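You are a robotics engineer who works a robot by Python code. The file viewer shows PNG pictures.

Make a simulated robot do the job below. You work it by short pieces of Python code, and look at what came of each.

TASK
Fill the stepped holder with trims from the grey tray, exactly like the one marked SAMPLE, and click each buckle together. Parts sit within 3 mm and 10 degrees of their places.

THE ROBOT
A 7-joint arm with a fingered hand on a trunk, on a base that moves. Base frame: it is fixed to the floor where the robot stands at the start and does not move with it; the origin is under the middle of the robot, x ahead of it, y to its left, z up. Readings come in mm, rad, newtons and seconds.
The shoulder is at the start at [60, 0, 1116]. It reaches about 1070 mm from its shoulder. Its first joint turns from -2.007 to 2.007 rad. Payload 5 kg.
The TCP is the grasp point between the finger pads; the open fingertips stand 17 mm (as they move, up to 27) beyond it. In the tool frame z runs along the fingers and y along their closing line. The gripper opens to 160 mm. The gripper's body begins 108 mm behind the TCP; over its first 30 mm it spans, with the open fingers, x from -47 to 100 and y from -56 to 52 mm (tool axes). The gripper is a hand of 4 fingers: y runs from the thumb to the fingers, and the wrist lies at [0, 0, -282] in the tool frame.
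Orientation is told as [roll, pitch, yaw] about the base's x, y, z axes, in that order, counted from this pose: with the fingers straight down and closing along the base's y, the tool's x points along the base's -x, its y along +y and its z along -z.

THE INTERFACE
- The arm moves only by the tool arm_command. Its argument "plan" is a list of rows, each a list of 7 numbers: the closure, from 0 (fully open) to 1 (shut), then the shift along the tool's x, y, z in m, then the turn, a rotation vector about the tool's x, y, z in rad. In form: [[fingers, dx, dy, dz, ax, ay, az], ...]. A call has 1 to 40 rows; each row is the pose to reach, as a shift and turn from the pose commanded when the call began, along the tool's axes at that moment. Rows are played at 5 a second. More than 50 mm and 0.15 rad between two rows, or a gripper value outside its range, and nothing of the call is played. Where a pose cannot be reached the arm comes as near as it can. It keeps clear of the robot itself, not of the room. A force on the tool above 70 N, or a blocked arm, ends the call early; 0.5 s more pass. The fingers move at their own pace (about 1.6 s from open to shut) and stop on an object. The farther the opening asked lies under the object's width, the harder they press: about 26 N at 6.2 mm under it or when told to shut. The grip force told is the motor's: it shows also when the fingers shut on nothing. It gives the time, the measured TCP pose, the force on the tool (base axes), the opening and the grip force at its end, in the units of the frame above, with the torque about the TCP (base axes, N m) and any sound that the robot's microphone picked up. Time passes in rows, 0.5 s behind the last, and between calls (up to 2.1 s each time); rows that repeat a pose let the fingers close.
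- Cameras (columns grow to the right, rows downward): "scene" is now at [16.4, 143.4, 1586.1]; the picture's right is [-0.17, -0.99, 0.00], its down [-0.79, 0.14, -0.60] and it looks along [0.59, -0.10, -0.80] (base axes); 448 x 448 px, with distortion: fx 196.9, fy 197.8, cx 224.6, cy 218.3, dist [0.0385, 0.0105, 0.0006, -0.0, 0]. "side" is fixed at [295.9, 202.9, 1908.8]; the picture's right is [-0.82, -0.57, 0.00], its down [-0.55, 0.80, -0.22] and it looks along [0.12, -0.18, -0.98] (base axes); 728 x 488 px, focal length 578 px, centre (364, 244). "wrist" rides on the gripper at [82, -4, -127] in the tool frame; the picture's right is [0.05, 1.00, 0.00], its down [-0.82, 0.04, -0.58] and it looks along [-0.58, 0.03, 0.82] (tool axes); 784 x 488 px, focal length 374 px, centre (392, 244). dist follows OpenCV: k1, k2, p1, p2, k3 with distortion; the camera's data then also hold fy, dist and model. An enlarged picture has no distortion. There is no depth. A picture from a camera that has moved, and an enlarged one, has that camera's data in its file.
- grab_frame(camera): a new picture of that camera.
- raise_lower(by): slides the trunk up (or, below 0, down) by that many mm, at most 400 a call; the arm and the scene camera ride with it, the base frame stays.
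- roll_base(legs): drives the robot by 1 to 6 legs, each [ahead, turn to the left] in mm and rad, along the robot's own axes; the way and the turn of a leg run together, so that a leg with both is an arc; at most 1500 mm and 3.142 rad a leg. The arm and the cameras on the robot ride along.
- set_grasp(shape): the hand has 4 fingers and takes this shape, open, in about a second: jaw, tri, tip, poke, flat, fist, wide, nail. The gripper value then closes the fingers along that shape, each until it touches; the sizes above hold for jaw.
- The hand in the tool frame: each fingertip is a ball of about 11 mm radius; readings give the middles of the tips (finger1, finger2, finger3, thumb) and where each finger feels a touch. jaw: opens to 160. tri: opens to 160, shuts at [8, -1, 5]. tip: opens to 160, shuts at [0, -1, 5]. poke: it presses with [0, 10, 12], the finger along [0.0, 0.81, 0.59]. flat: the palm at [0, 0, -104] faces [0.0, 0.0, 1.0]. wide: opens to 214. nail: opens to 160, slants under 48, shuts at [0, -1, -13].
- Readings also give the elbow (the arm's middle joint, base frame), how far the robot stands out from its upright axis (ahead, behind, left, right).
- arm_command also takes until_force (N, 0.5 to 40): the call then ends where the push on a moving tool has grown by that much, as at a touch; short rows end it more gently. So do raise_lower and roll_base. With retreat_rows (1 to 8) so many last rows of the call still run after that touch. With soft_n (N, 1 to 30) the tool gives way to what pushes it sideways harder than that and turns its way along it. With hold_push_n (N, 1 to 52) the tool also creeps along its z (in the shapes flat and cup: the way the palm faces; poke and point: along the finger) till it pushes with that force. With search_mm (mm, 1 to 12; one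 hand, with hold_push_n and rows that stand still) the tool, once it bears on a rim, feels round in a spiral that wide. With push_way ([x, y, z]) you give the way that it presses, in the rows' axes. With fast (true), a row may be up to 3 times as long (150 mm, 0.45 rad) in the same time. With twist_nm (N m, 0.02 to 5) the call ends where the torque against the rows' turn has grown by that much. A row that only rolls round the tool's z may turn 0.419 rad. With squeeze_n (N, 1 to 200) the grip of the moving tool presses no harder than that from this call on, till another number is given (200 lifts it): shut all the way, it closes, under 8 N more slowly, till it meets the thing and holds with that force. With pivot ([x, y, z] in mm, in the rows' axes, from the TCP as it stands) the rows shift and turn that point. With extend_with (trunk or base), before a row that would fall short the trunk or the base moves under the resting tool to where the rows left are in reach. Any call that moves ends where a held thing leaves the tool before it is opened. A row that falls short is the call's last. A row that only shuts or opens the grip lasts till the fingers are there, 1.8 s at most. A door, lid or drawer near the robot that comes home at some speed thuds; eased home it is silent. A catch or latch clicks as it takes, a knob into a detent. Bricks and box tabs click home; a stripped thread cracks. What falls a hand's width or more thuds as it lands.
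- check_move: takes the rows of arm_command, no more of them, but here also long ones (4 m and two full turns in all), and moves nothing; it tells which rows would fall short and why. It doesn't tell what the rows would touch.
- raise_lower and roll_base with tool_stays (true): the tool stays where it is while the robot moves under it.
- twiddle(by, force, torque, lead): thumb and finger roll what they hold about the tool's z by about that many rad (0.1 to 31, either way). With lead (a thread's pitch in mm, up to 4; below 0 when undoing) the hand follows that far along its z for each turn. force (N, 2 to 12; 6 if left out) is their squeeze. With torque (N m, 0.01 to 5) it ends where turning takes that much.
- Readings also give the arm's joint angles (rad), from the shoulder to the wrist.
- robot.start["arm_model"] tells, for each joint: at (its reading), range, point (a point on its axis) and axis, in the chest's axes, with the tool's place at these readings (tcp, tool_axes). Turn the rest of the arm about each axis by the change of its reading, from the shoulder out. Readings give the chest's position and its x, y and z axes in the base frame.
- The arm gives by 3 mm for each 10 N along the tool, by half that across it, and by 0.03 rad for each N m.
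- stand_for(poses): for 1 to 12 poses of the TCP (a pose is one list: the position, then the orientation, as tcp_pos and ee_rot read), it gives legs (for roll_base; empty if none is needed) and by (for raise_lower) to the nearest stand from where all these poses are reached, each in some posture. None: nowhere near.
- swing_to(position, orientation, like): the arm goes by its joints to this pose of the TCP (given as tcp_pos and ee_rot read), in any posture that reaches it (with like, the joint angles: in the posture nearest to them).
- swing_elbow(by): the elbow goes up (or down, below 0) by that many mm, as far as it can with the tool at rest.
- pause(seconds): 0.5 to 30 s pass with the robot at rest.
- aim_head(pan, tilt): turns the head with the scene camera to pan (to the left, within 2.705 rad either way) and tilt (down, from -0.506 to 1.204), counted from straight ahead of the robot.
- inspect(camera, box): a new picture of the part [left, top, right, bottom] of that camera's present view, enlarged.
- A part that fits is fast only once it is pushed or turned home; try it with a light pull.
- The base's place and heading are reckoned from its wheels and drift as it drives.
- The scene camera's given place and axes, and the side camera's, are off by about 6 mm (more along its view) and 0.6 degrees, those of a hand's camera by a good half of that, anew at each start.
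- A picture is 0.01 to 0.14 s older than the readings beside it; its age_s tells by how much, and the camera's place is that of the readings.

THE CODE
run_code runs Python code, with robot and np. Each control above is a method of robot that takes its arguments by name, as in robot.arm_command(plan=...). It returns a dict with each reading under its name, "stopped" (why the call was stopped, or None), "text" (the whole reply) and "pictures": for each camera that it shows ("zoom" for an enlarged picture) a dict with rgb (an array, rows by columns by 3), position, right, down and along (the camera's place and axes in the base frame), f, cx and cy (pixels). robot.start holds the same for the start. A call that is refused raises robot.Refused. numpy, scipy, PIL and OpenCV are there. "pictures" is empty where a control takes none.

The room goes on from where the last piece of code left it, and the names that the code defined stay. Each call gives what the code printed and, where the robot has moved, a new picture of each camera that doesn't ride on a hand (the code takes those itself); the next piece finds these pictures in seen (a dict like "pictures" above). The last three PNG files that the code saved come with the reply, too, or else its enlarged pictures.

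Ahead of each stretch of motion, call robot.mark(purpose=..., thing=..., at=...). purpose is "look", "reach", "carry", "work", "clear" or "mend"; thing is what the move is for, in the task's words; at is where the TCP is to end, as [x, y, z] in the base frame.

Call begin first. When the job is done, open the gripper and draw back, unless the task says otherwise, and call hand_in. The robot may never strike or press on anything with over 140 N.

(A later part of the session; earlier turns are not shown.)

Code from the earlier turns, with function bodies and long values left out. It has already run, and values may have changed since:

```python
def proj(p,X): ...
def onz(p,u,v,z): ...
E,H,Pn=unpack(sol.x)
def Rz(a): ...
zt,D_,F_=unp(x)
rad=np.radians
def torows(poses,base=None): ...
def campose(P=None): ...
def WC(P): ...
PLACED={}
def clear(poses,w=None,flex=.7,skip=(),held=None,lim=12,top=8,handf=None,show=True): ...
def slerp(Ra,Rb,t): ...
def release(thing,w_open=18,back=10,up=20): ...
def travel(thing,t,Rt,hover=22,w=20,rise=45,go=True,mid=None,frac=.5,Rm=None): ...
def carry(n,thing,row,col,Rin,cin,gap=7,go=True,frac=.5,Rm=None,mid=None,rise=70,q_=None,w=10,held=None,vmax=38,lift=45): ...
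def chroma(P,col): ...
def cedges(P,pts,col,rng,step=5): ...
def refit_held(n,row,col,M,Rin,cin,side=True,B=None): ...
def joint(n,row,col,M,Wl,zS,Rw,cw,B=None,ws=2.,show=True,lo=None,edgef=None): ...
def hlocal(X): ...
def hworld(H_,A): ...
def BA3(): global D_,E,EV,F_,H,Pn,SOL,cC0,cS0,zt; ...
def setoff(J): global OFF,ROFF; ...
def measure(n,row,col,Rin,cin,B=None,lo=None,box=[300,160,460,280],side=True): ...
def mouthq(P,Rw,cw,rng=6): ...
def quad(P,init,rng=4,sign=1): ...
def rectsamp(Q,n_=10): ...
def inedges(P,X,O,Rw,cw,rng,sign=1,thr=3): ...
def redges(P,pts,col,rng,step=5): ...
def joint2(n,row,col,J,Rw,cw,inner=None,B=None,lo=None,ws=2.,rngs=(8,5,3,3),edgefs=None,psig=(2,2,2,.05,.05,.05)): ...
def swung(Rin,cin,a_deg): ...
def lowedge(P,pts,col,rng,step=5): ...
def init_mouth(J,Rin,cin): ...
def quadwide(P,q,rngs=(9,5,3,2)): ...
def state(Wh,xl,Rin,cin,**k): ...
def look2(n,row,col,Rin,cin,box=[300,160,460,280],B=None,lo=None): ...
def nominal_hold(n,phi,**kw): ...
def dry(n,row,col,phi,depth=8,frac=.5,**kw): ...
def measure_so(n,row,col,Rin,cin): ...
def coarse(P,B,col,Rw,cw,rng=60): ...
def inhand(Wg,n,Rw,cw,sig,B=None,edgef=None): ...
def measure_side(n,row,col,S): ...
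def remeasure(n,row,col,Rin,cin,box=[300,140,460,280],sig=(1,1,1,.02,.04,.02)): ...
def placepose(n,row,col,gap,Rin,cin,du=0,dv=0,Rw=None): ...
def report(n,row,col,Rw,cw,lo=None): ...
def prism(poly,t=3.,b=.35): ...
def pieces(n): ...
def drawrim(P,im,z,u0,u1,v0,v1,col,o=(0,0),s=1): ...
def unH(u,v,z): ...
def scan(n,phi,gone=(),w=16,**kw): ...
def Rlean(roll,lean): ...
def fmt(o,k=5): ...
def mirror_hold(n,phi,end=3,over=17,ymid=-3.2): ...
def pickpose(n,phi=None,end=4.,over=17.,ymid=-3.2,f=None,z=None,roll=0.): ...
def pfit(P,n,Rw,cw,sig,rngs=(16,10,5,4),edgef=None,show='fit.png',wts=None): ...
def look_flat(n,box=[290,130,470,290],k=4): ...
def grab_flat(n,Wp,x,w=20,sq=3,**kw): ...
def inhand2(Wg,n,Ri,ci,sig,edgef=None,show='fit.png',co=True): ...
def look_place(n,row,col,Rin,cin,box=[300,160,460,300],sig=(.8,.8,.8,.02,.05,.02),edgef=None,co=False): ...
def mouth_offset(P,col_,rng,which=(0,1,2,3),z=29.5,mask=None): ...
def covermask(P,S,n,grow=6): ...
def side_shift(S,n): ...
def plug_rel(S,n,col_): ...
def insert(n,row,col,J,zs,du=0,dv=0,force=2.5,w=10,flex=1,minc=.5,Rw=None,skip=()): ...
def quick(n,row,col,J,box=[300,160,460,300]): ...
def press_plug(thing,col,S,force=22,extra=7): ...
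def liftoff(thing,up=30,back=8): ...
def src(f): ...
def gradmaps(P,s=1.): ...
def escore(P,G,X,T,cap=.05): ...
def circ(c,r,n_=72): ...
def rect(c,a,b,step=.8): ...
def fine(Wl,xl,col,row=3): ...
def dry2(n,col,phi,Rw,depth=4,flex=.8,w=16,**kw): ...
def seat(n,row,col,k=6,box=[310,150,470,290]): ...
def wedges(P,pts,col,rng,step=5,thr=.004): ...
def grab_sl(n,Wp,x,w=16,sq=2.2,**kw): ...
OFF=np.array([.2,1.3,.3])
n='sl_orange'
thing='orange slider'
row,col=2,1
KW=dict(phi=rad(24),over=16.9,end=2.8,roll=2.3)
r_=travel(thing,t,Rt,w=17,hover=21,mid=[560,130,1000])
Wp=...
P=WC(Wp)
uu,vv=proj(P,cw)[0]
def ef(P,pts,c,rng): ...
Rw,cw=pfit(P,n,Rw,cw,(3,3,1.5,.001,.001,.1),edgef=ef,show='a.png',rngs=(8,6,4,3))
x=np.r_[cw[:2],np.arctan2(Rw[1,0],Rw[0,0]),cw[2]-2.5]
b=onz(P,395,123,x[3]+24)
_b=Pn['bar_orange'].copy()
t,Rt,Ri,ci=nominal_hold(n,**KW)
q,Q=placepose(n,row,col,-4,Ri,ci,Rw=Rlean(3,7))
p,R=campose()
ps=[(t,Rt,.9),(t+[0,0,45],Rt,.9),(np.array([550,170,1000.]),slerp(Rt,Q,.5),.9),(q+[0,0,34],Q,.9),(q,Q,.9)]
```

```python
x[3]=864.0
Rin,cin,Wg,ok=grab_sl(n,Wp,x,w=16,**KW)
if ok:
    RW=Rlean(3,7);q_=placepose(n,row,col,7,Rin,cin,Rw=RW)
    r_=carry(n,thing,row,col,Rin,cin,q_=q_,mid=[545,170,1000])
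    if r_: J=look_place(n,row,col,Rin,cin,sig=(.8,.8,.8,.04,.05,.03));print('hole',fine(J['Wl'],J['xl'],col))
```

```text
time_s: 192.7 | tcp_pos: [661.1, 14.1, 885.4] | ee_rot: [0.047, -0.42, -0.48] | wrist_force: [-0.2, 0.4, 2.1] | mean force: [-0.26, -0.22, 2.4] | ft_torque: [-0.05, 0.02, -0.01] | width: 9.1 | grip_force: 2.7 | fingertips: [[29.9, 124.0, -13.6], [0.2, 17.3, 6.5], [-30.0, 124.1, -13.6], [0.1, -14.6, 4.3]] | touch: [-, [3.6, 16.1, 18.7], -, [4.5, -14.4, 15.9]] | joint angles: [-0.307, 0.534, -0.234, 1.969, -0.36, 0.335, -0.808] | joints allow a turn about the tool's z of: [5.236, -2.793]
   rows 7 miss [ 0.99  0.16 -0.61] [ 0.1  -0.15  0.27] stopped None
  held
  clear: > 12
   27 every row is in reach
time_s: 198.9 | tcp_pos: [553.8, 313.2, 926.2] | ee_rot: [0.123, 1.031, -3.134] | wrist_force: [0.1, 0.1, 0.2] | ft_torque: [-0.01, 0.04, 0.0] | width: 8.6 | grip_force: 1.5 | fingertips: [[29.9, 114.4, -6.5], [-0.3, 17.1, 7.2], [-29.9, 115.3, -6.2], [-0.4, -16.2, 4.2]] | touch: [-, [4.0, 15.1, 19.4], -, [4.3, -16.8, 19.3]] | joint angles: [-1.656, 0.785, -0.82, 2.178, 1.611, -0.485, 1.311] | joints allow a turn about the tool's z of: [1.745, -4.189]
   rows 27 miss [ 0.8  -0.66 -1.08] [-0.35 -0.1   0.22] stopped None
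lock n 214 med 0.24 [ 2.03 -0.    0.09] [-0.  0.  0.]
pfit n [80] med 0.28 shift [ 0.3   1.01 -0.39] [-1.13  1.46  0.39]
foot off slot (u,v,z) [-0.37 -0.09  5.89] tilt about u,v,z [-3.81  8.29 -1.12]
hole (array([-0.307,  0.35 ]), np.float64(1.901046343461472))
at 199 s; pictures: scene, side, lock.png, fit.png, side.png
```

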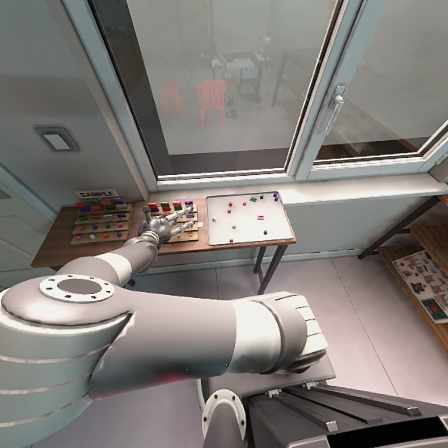

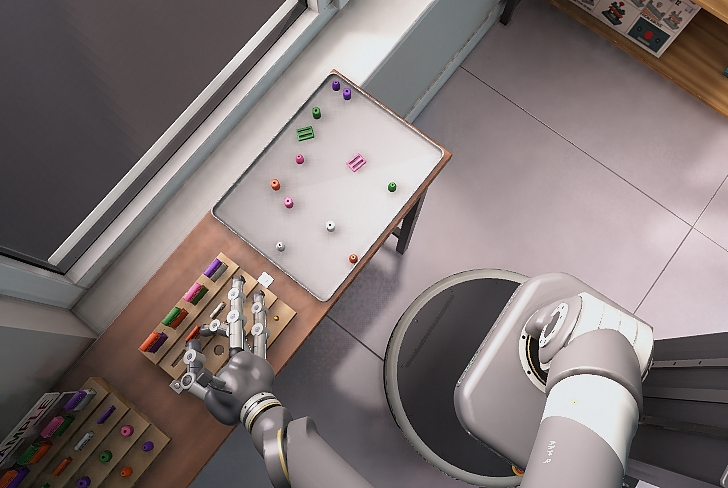

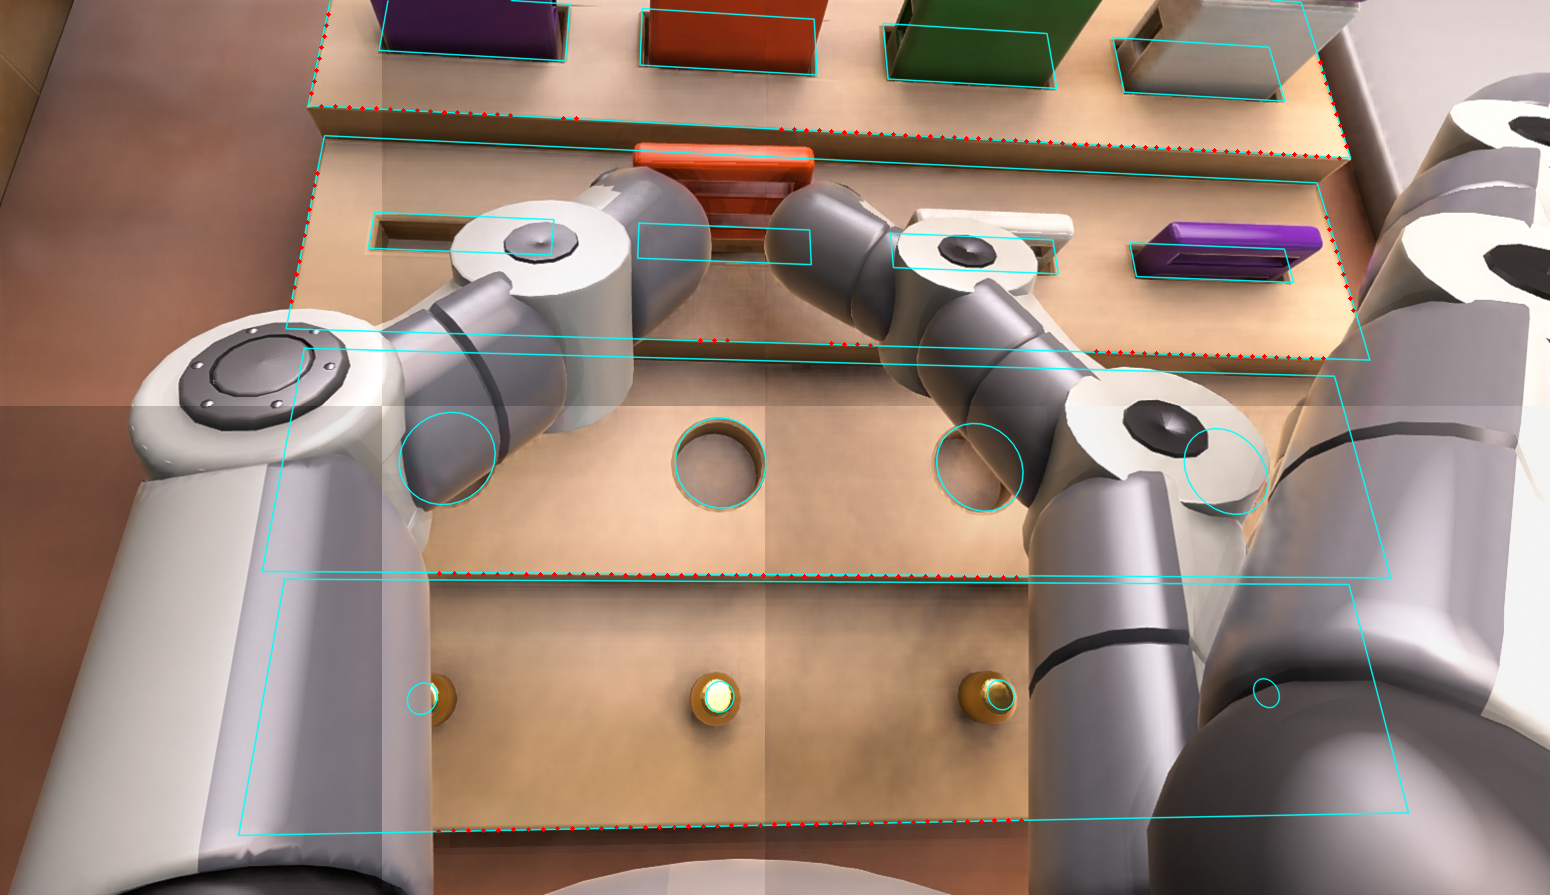

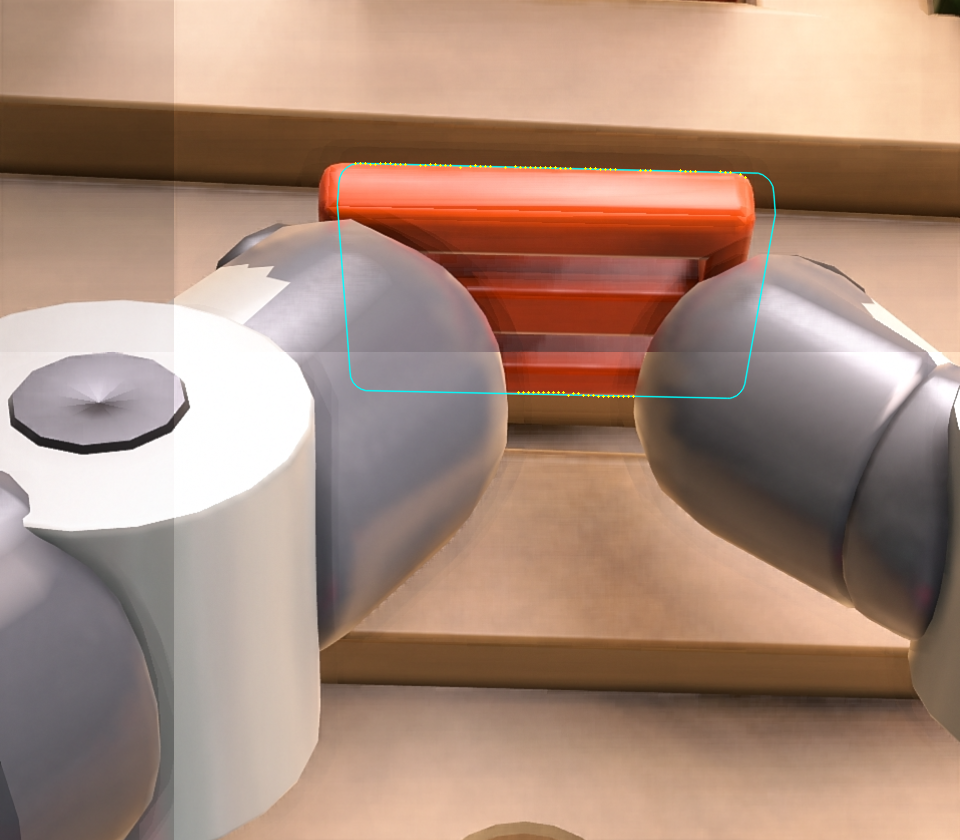

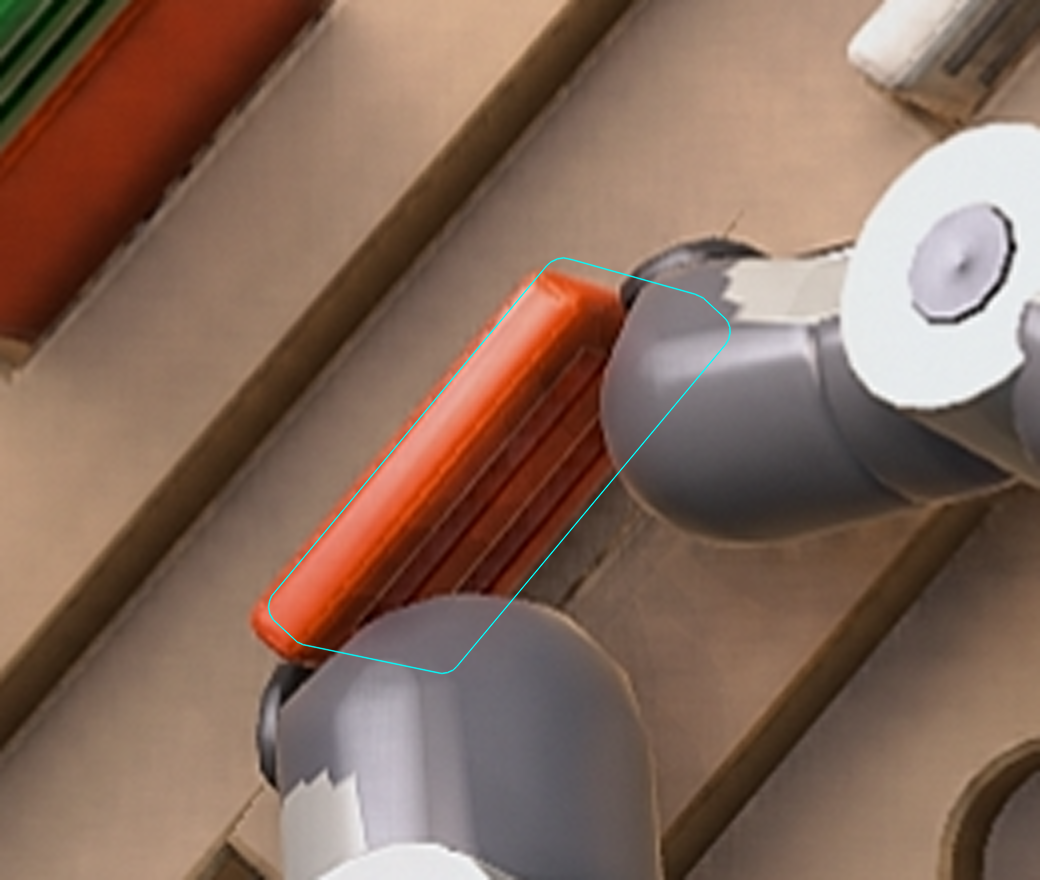

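```python
J=look_place(n,row,col,J['Rin'],J['cin']+[0,-1.65,0],sig=(.8,.8,.8,.04,.05,.03));print('hole',fine(J['Wl'],J['xl'],col),'side',side_shift(J,n));print(r_['elbow'] if 'elbow' in r_ else list(r_))
```

```text
lock n 216 med 0.23 [ 2.03 -0.    0.09] [-0.  0.  0.]
pfit n [108] med 0.22 shift [-0.37 -0.24 -0.23] [-0.03  0.23  0.08]
foot off slot (u,v,z) [-0.19  1.26  5.41] tilt about u,v,z [-3.89  8.52 -1.15]
hole (array([-0.315,  0.335]), np.float64(1.900604614743194)) side [0.333 0.234]
[61.9, 295.4, 1371.0]
at 199 s; pictures: lock.png, fit.png, side.png
```

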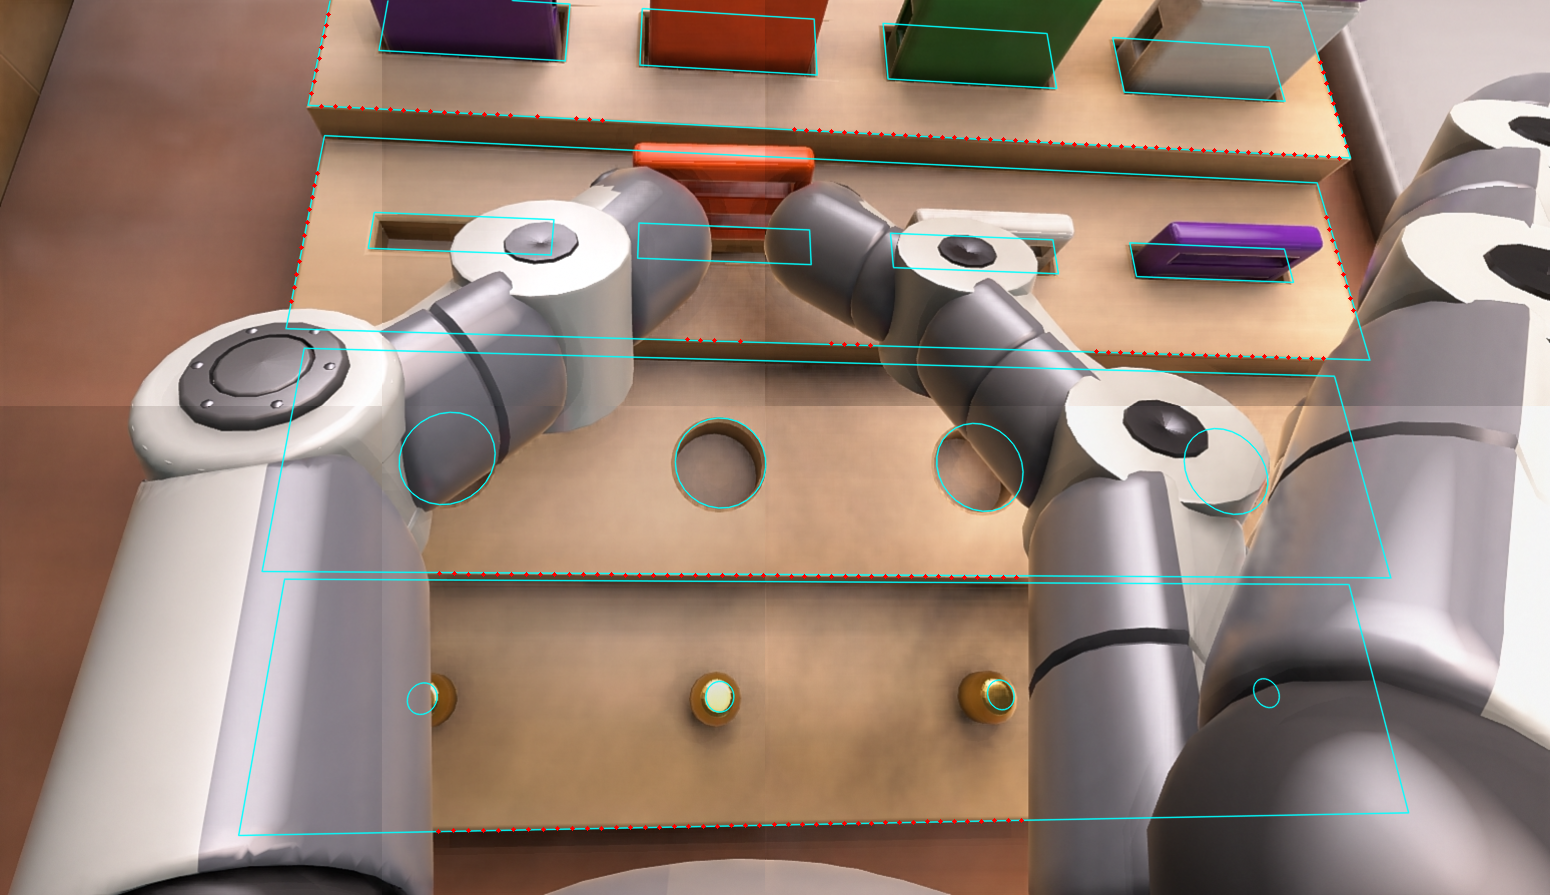

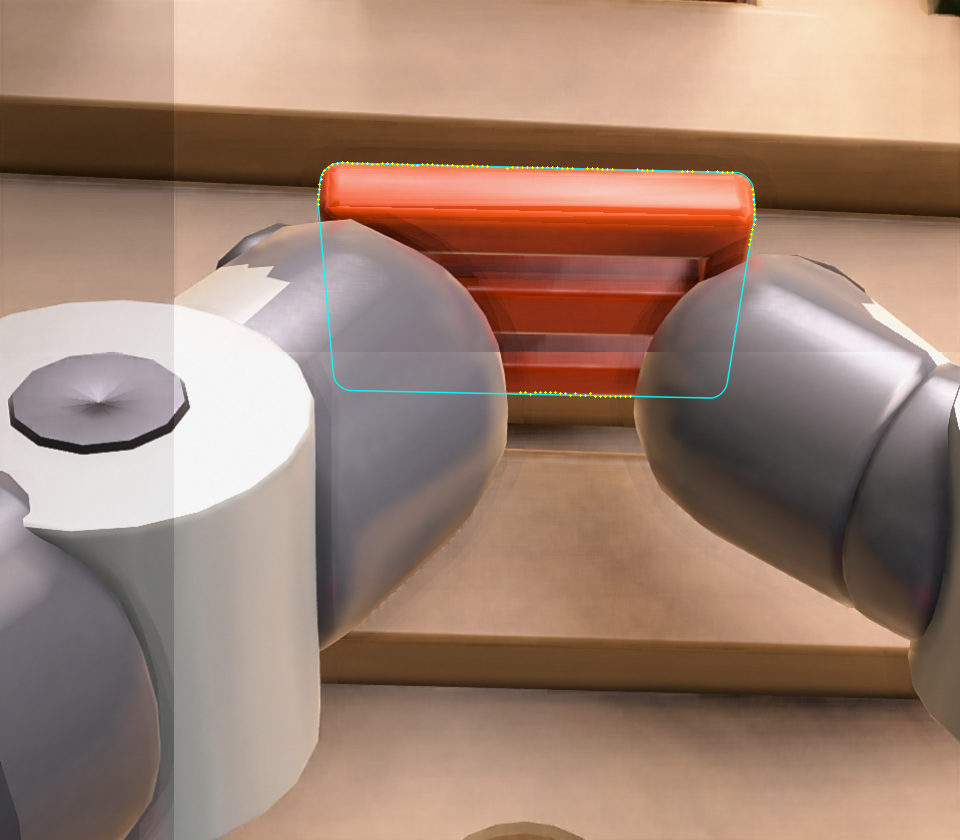

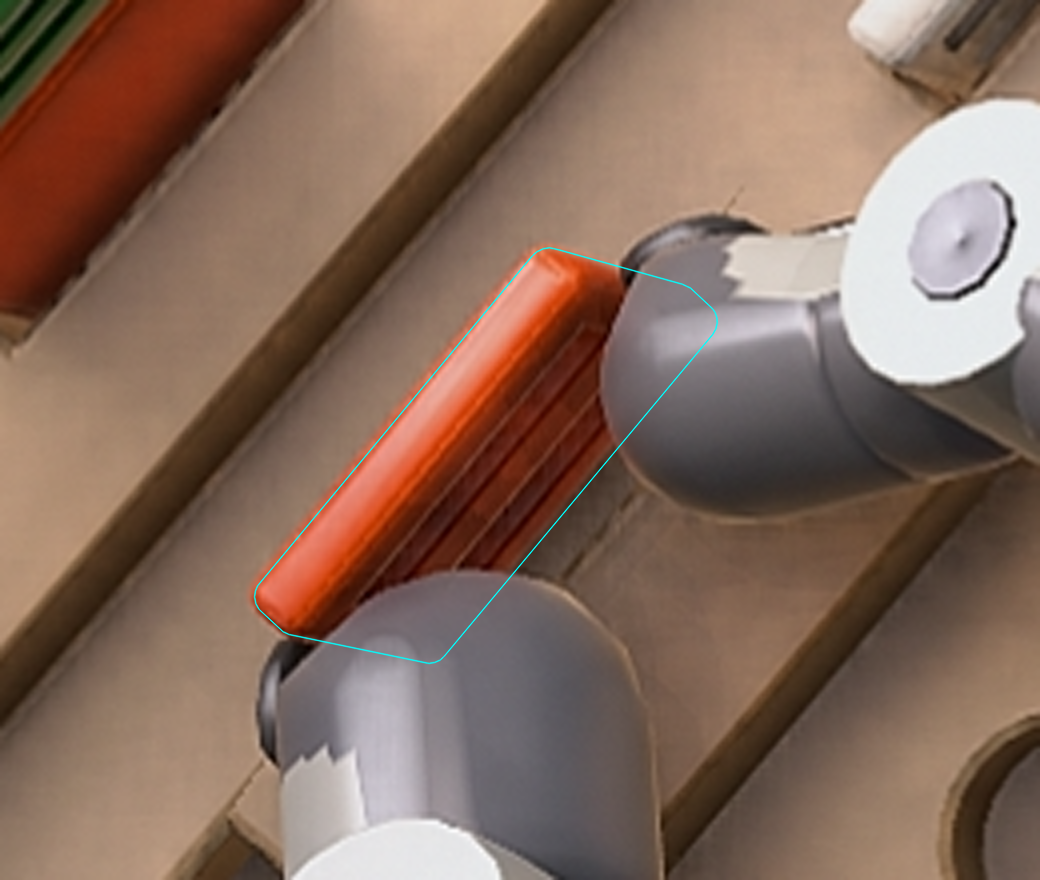

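```python
robot.mark(purpose='carry',thing=thing,at=list(map(float,J['pL']+OFF-[0,0,9])))
RW=Rlean(3.4,7.5);q,Q=placepose(n,row,col,-4,J['Rin'],J['cin'],Rw=RW);clear([(q,Q,1)],w=8,flex=.8,skip=(n,))
r_=insert(n,row,col,J,[4,2.8,2.0],du=-.4,dv=.7,w=8,flex=.8,Rw=RW)
M=quick(n,row,col,J);print('hole',fine(M['Wl'],M['xl'],col))
```

```text
clear: idle-/step3 1.2@0, nails/step2 2.3@0, thumb/step2 3.4@0, finger/step2 6.0@0, idle-/step2 7.6@0, finger/sl_white 11.5@0
  clear: idle-/step3 7.2@2, nails/step2 8.3@2, thumb/step2 9.4@2, idle-/step2 9.5@2
time_s: 199.9 | tcp_pos: [552.9, 312.3, 922.1] | ee_rot: [0.098, 1.047, -3.139] | wrist_force: [0.5, -0.9, 0.1] | ft_torque: [-0.02, 0.01, -0.01] | width: 8.6 | grip_force: 1.8 | fingertips: [[29.9, 114.4, -6.5], [-0.3, 17.1, 7.2], [-29.9, 115.3, -6.2], [-0.4, -16.2, 4.2]] | touch: [-, [3.8, 15.1, 18.3], -, [3.8, -17.2, 18.9]] | joint angles: [-1.66, 0.796, -0.82, 2.199, 1.508, -0.496, 1.435] | joints allow a turn about the tool's z of: [1.571, -3.665]
   rows 3 miss [1.39 1.71 0.23] [0.24 0.13 0.01] stopped None
lock n 212 med 0.49 [ 1.59  1.12 -0.69] [-0. -0. -0.]
foot off slot (u,v,z) [-0.77  0.28  2.43] tilt about u,v,z [-3.2   7.53 -0.33]
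hole (array([-0.287,  0.515]), np.float64(1.8726708597695385))
at 200 s; pictures: scene, side, a.png
```

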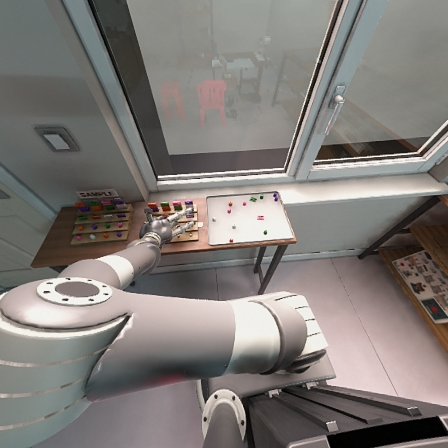

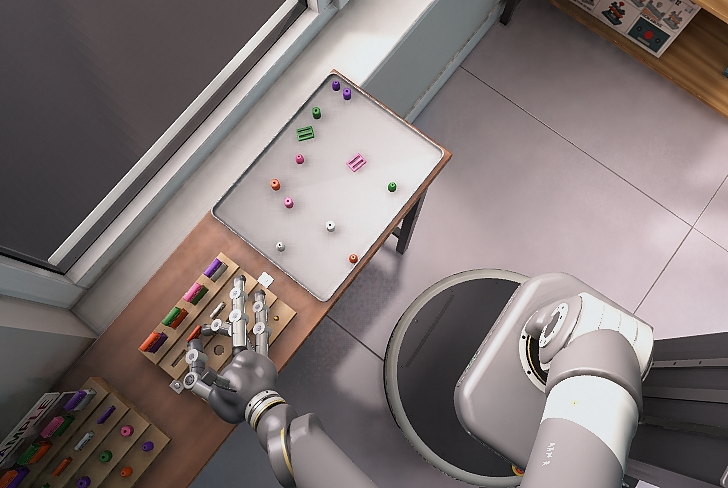

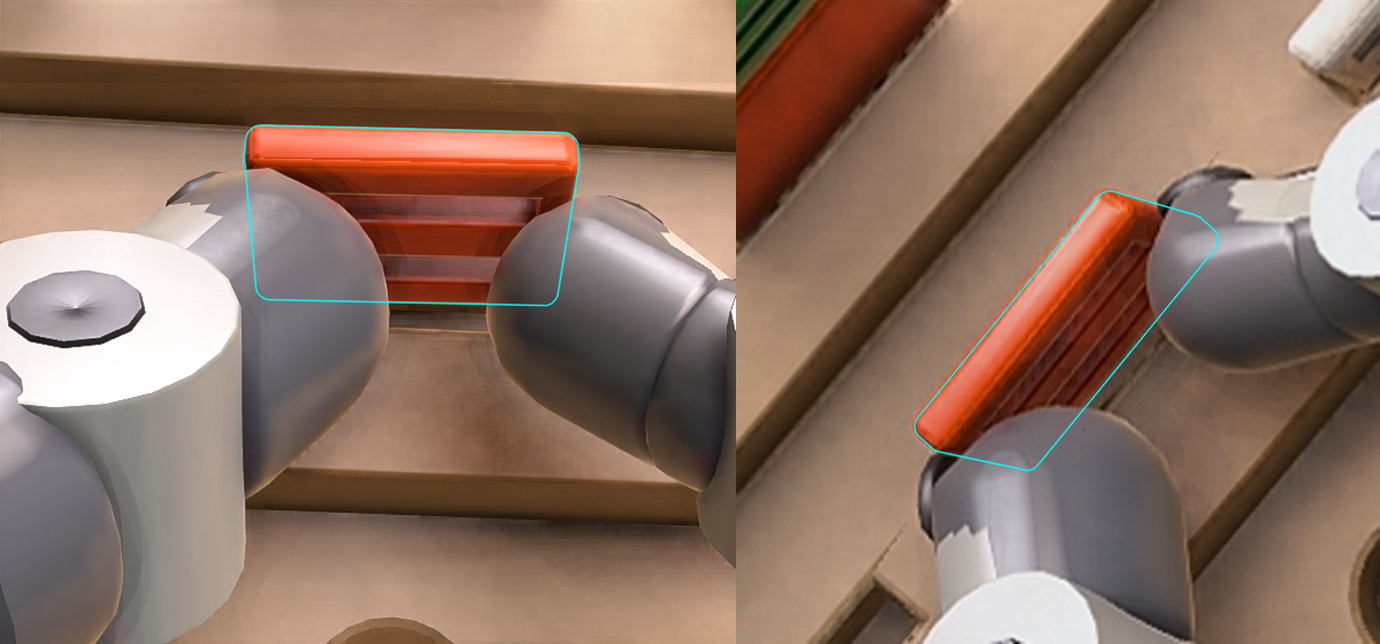

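```python
r_=insert(n,row,col,M,[.8,-.8,-2.2,-3.2,-3.8],du=-.5,dv=.3,w=8,flex=.8,Rw=M['Rw'])
M=quick(n,row,col,J);print('hole',fine(M['Wl'],M['xl'],col))
```

```text
clear: idle-/step3 1.0@4, nails/step2 2.6@4, thumb/step2 3.7@4, finger/step2 6.2@4
time_s: 201.2 | tcp_pos: [552.9, 311.9, 916.3] | ee_rot: [0.098, 1.047, -3.139] | wrist_force: [0.5, 0.3, 0.2] | ft_torque: [0.02, -0.03, 0.04] | width: 8.6 | grip_force: 2.2 | fingertips: [[29.9, 114.4, -6.5], [-0.3, 17.1, 7.2], [-29.9, 115.3, -6.2], [-0.4, -16.2, 4.2]] | touch: [-, [4.2, 14.1, 18.4], -, [3.4, -17.9, 19.4]] | joint angles: [-1.653, 0.81, -0.812, 2.199, 1.489, -0.499, 1.466] | joints allow a turn about the tool's z of: [1.571, -2.967]
   rows 5 miss [1.51 1.74 0.22] [0.05 0.11 0.13] stopped None
lock n 217 med 0.4 [ 1.78 -0.83  0.07] [-0. -0. -0.]
foot off slot (u,v,z) [-0.66 -0.74 -3.47] tilt about u,v,z [-3.22  7.57 -0.34]
hole (array([-0.301,  0.536]), np.float64(1.8813322955810365))
at 201 s; pictures: scene, side, a.png
```

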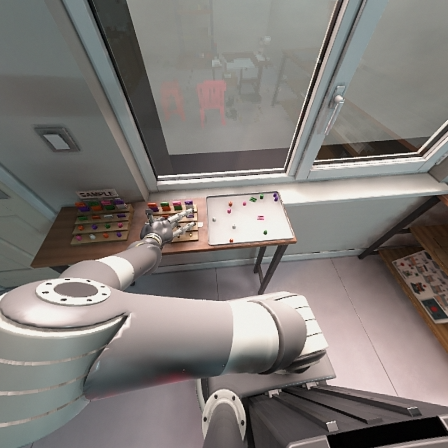

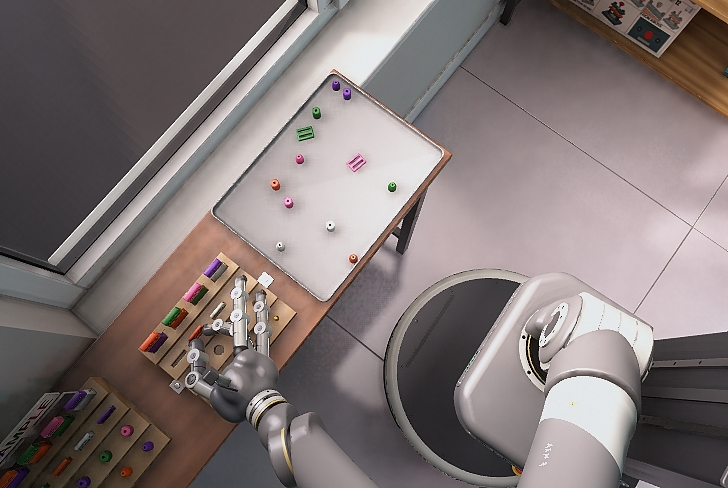

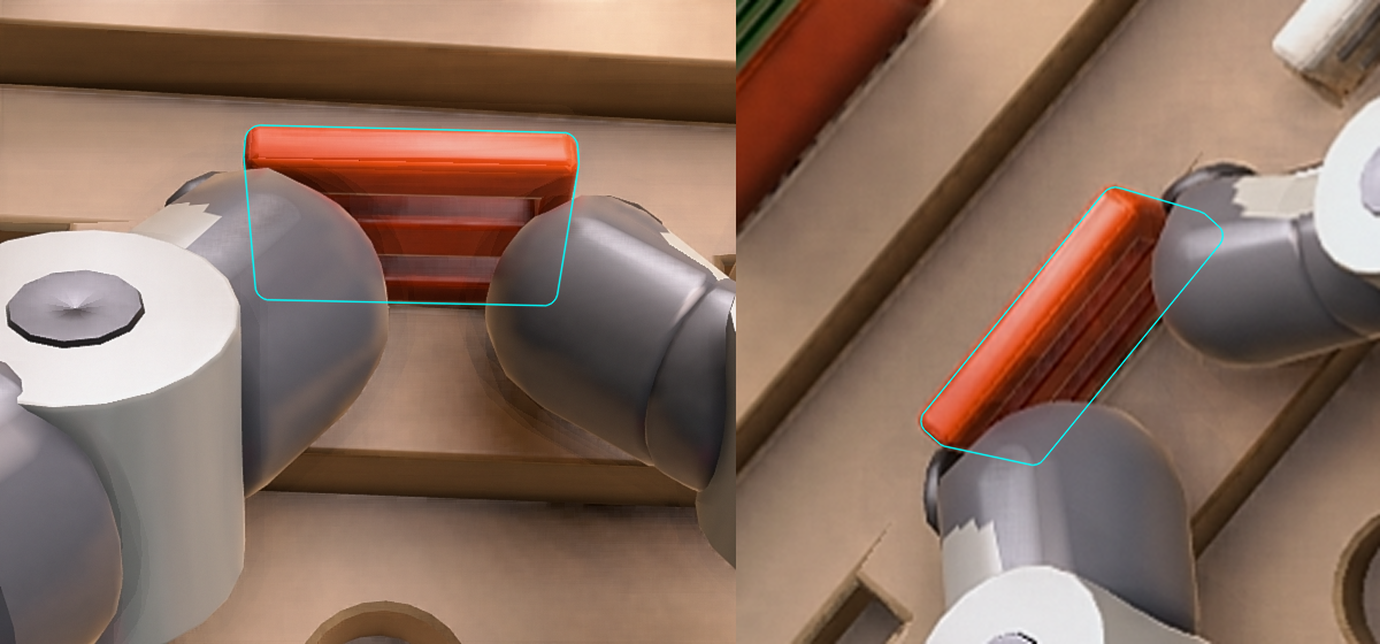

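```python
setoff(M);PLACED[n]=(2,1)
r_=release(thing,w_open=17,back=8,up=22);print(r_.get('heard'))
Wh=seat(n,row,col)
nn='sl_green';KW=dict(phi=rad(24),over=16.9,end=2.8,roll=2.3);t,Rt=pickpose(nn,**KW)
travel('green slider',t,Rt,w=17,hover=21,go=False)
```

```text
OFF [-0.67  1.78 -0.44] [ 0. -0. -0.]
   rows 4 miss [ 0.77  0.39 -1.49] [0.07 0.07 0.14] stopped None
None
lock n 246 med 0.61 [2.5  0.04 0.35] [-0. -0. -0.]
pfit n [55] med 0.22 shift [-0.89  0.85  0.01] [-0.29 -0.02 -0.64]
foot off slot (u,v,z) [-0.    0.98 -9.89] tilt about u,v,z [ 0.64 -0.02 -0.29]
  clear: > 12
   23 every row is in reach
NOT MOVED
at 203 s; pictures: scene, side, fit.png
```

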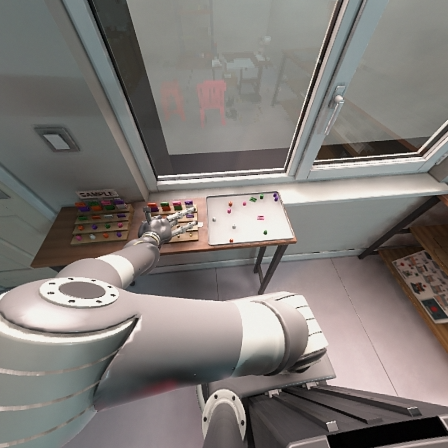

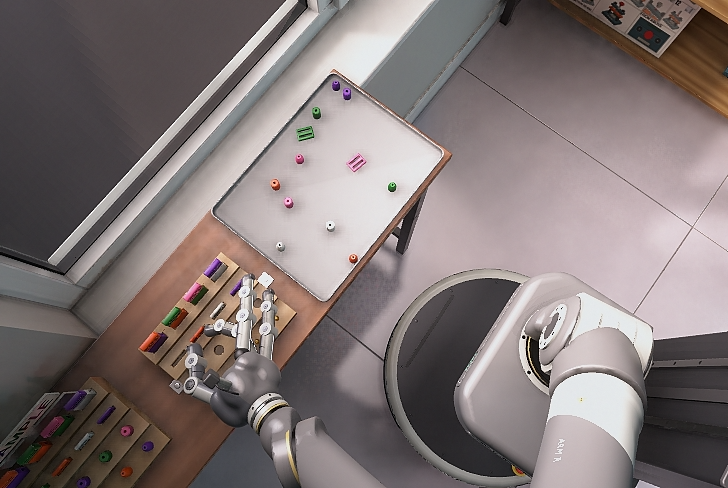

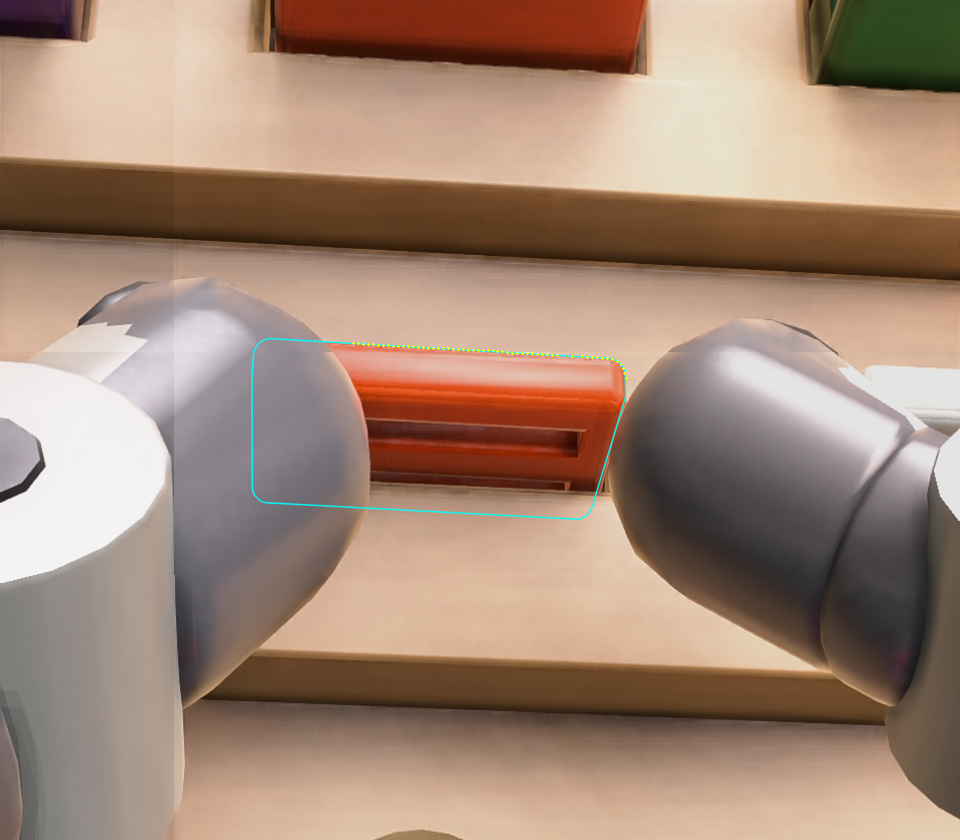

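```python
n='sl_green';thing='green slider';row,col=2,0
t,Rt,Ri,ci=nominal_hold(n,**KW);q,Q=placepose(n,row,col,-4,Ri,ci,Rw=Rlean(3.3,7));p,R=campose();m=(p+t)/2+[-10,0,0];m[2]=1000
ps=[(p+[0,0,18],R,.9),(m,slerp(R,Rt,.5),.9),(t+[0,0,57],Rt,.9),(t,Rt,.9),(t+[0,0,45],Rt,.9),(np.array([550,130,1005.]),slerp(Rt,Q,.5),.9),(q+[0,0,34],Q,.9),(q,Q,.9)]
c=robot.check_move(plan=torows(ps,(p,R)))['text'];print(c)
if c.startswith('every'):
    r_=travel(thing,t,Rt,w=17,hover=21)
    if r_: Wp,x=look_flat(n,k=6)
```

```text
every row is in reach
fingertips at the last pose, as now bent (base frame): [[547.0, 239.0, 957.0], [560.0, 342.0, 914.0], [516.0, 240.0, 906.0], [562.0, 382.0, 913.0]]
  clear: > 12
   23 every row is in reach
time_s: 208.2 | tcp_pos: [641.9, -98.5, 906.6] | ee_rot: [0.05, -0.418, -0.719] | wrist_force: [-0.1, 0.1, -0.1] | ft_torque: [-0.03, 0.02, -0.01] | width: 17.9 | grip_force: 0.1 | fingertips: [[30.9, 125.2, -15.7], [0.2, 18.5, 5.5], [-29.9, 124.3, -15.0], [0.4, -20.3, 3.6]] | joint angles: [0.12, 0.466, 0.065, 1.995, -0.785, 0.452, -0.456] | joints allow a turn about the tool's z of: [5.236, -2.793]
   rows 23 miss [ 0.83 -1.1  -0.96] [ 0.26 -0.19  0.21] stopped None
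pfit n [213] med 0.25 shift [-0.22  0.05 -0.22] [-0.01  0.51  0.07]
  from map [ 1.25 -0.55] 0.07 z -0.22
at 208 s; pictures: scene, side, a.png
```

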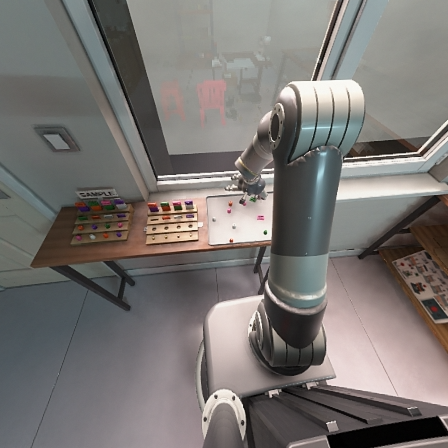

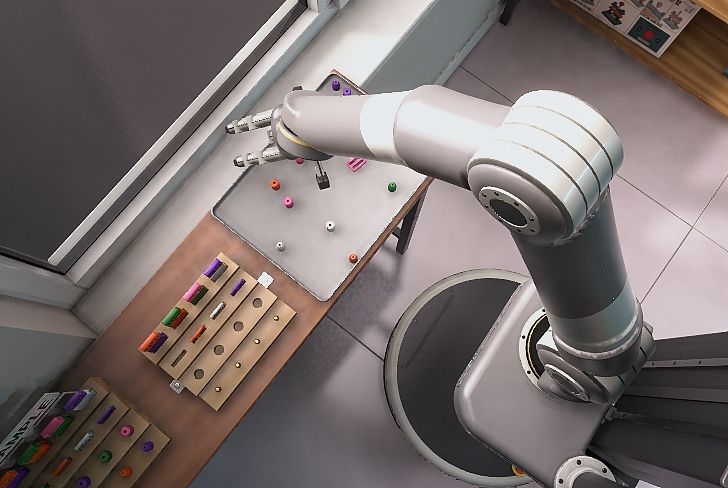

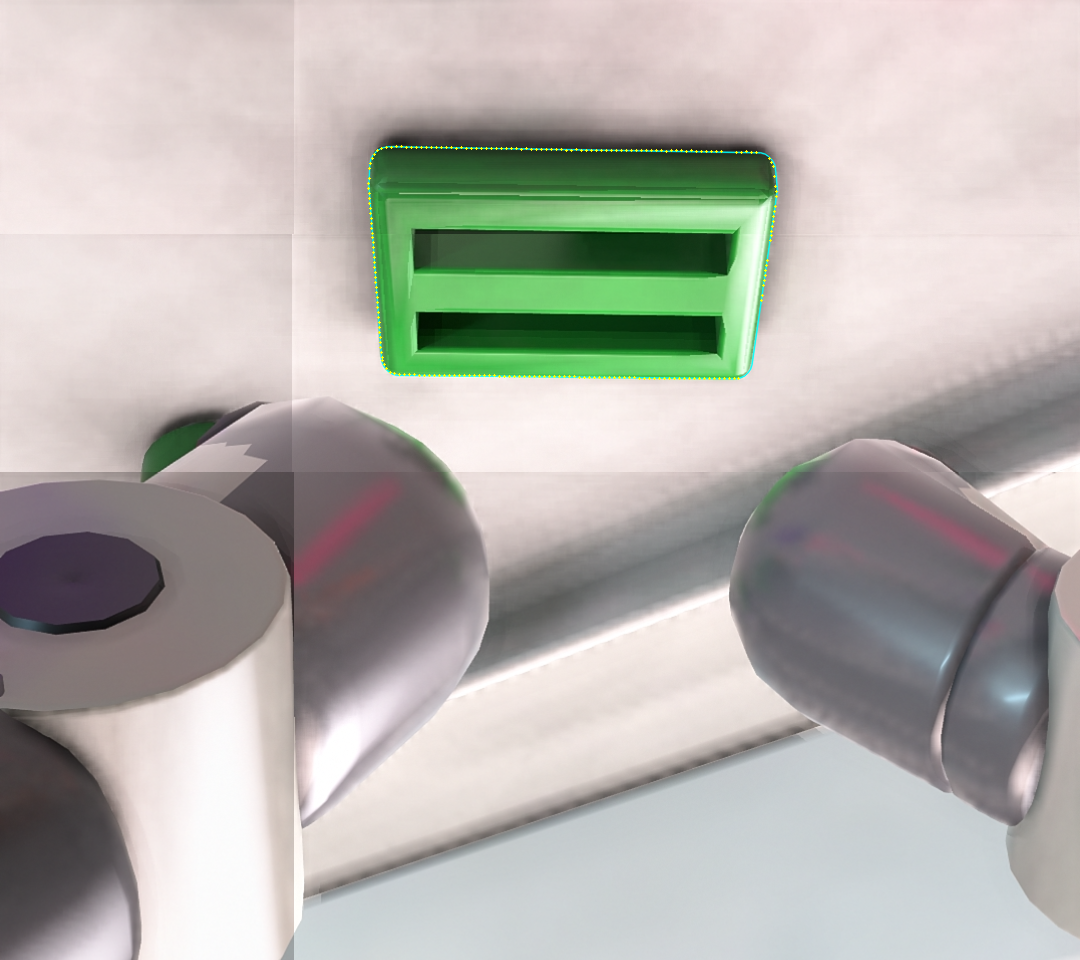

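```python
KW['over']=17.3
Rin,cin,Wg,ok=grab_sl(n,Wp,x,w=16,**KW)
if ok:
    RW=Rlean(3.3,6.5);q_=placepose(n,row,col,7,Rin,cin,Rw=RW)
    r_=carry(n,thing,row,col,Rin,cin,q_=q_,mid=[545,130,1005])
    if r_:
        tc=r_['touch'];cin[1]=(tc[1][1]+tc[3][1])/2
        J=look_place(n,row,col,Rin,cin,sig=(.8,.8,.8,.04,.05,.03));print('hole',fine(J['Wl'],J['xl'],col),'side',side_shift(J,n))
```

```text
time_s: 210.5 | tcp_pos: [643.8, -97.1, 886.4] | ee_rot: [0.041, -0.423, -0.716] | wrist_force: [0.4, -0.6, -0.3] | mean force: [-0.13, -0.09, -0.05] | ft_torque: [-0.01, -0.02, 0.03] | width: 10.2 | grip_force: 2.4 | fingertips: [[30.4, 120.2, -11.1], [0.1, 14.3, 6.2], [-30.2, 118.9, -9.0], [0.1, -19.2, 4.1]] | touch: [-, [4.0, 11.1, 18.3], -, [4.0, -21.4, 18.4]] | joint angles: [0.077, 0.508, 0.021, 1.991, -0.82, 0.412, -0.387] | joints allow a turn about the tool's z of: [5.236, -2.793]
   rows 7 miss [ 1.5   0.86 -0.34] [-0.28 -0.09  0.1 ] stopped None
  held
  clear: > 12
   26 every row is in reach
time_s: 218.2 | tcp_pos: [556.3, 360.9, 927.8] | ee_rot: [0.116, 1.038, 3.137] | wrist_force: [0.2, 0.0, -0.4] | ft_torque: [-0.01, -0.01, -0.04] | width: 10.3 | grip_force: 1.9 | fingertips: [[30.2, 114.4, -6.6], [0.1, 14.3, 6.2], [-29.9, 114.7, -6.7], [0.1, -19.2, 4.1]] | touch: [-, [5.0, 10.8, 18.1], -, [6.1, -21.9, 17.8]] | joint angles: [-1.559, 0.764, -0.663, 2.051, 1.827, -0.623, 1.141] | joints allow a turn about the tool's z of: [2.443, -4.189]
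   rows 26 miss [2.17 0.7  1.  ] [ 0.19 -0.02 -0.16] stopped None
lock n 205 med 0.32 [2.36 1.53 0.62] [-0. -0. -0.]
pfit n [109] med 0.21 shift [ 1.08 -0.8  -0.02] [-2.38  0.39 -0.15]
foot off slot (u,v,z) [ 0.16 -1.32  7.39] tilt about u,v,z [-3.08  6.72 -2.82]
hole (array([-0.319, -0.034]), np.float64(1.8840779642687644)) side [0.449 0.511]
at 218 s; pictures: scene, side, lock.png, fit.png, side.png
```

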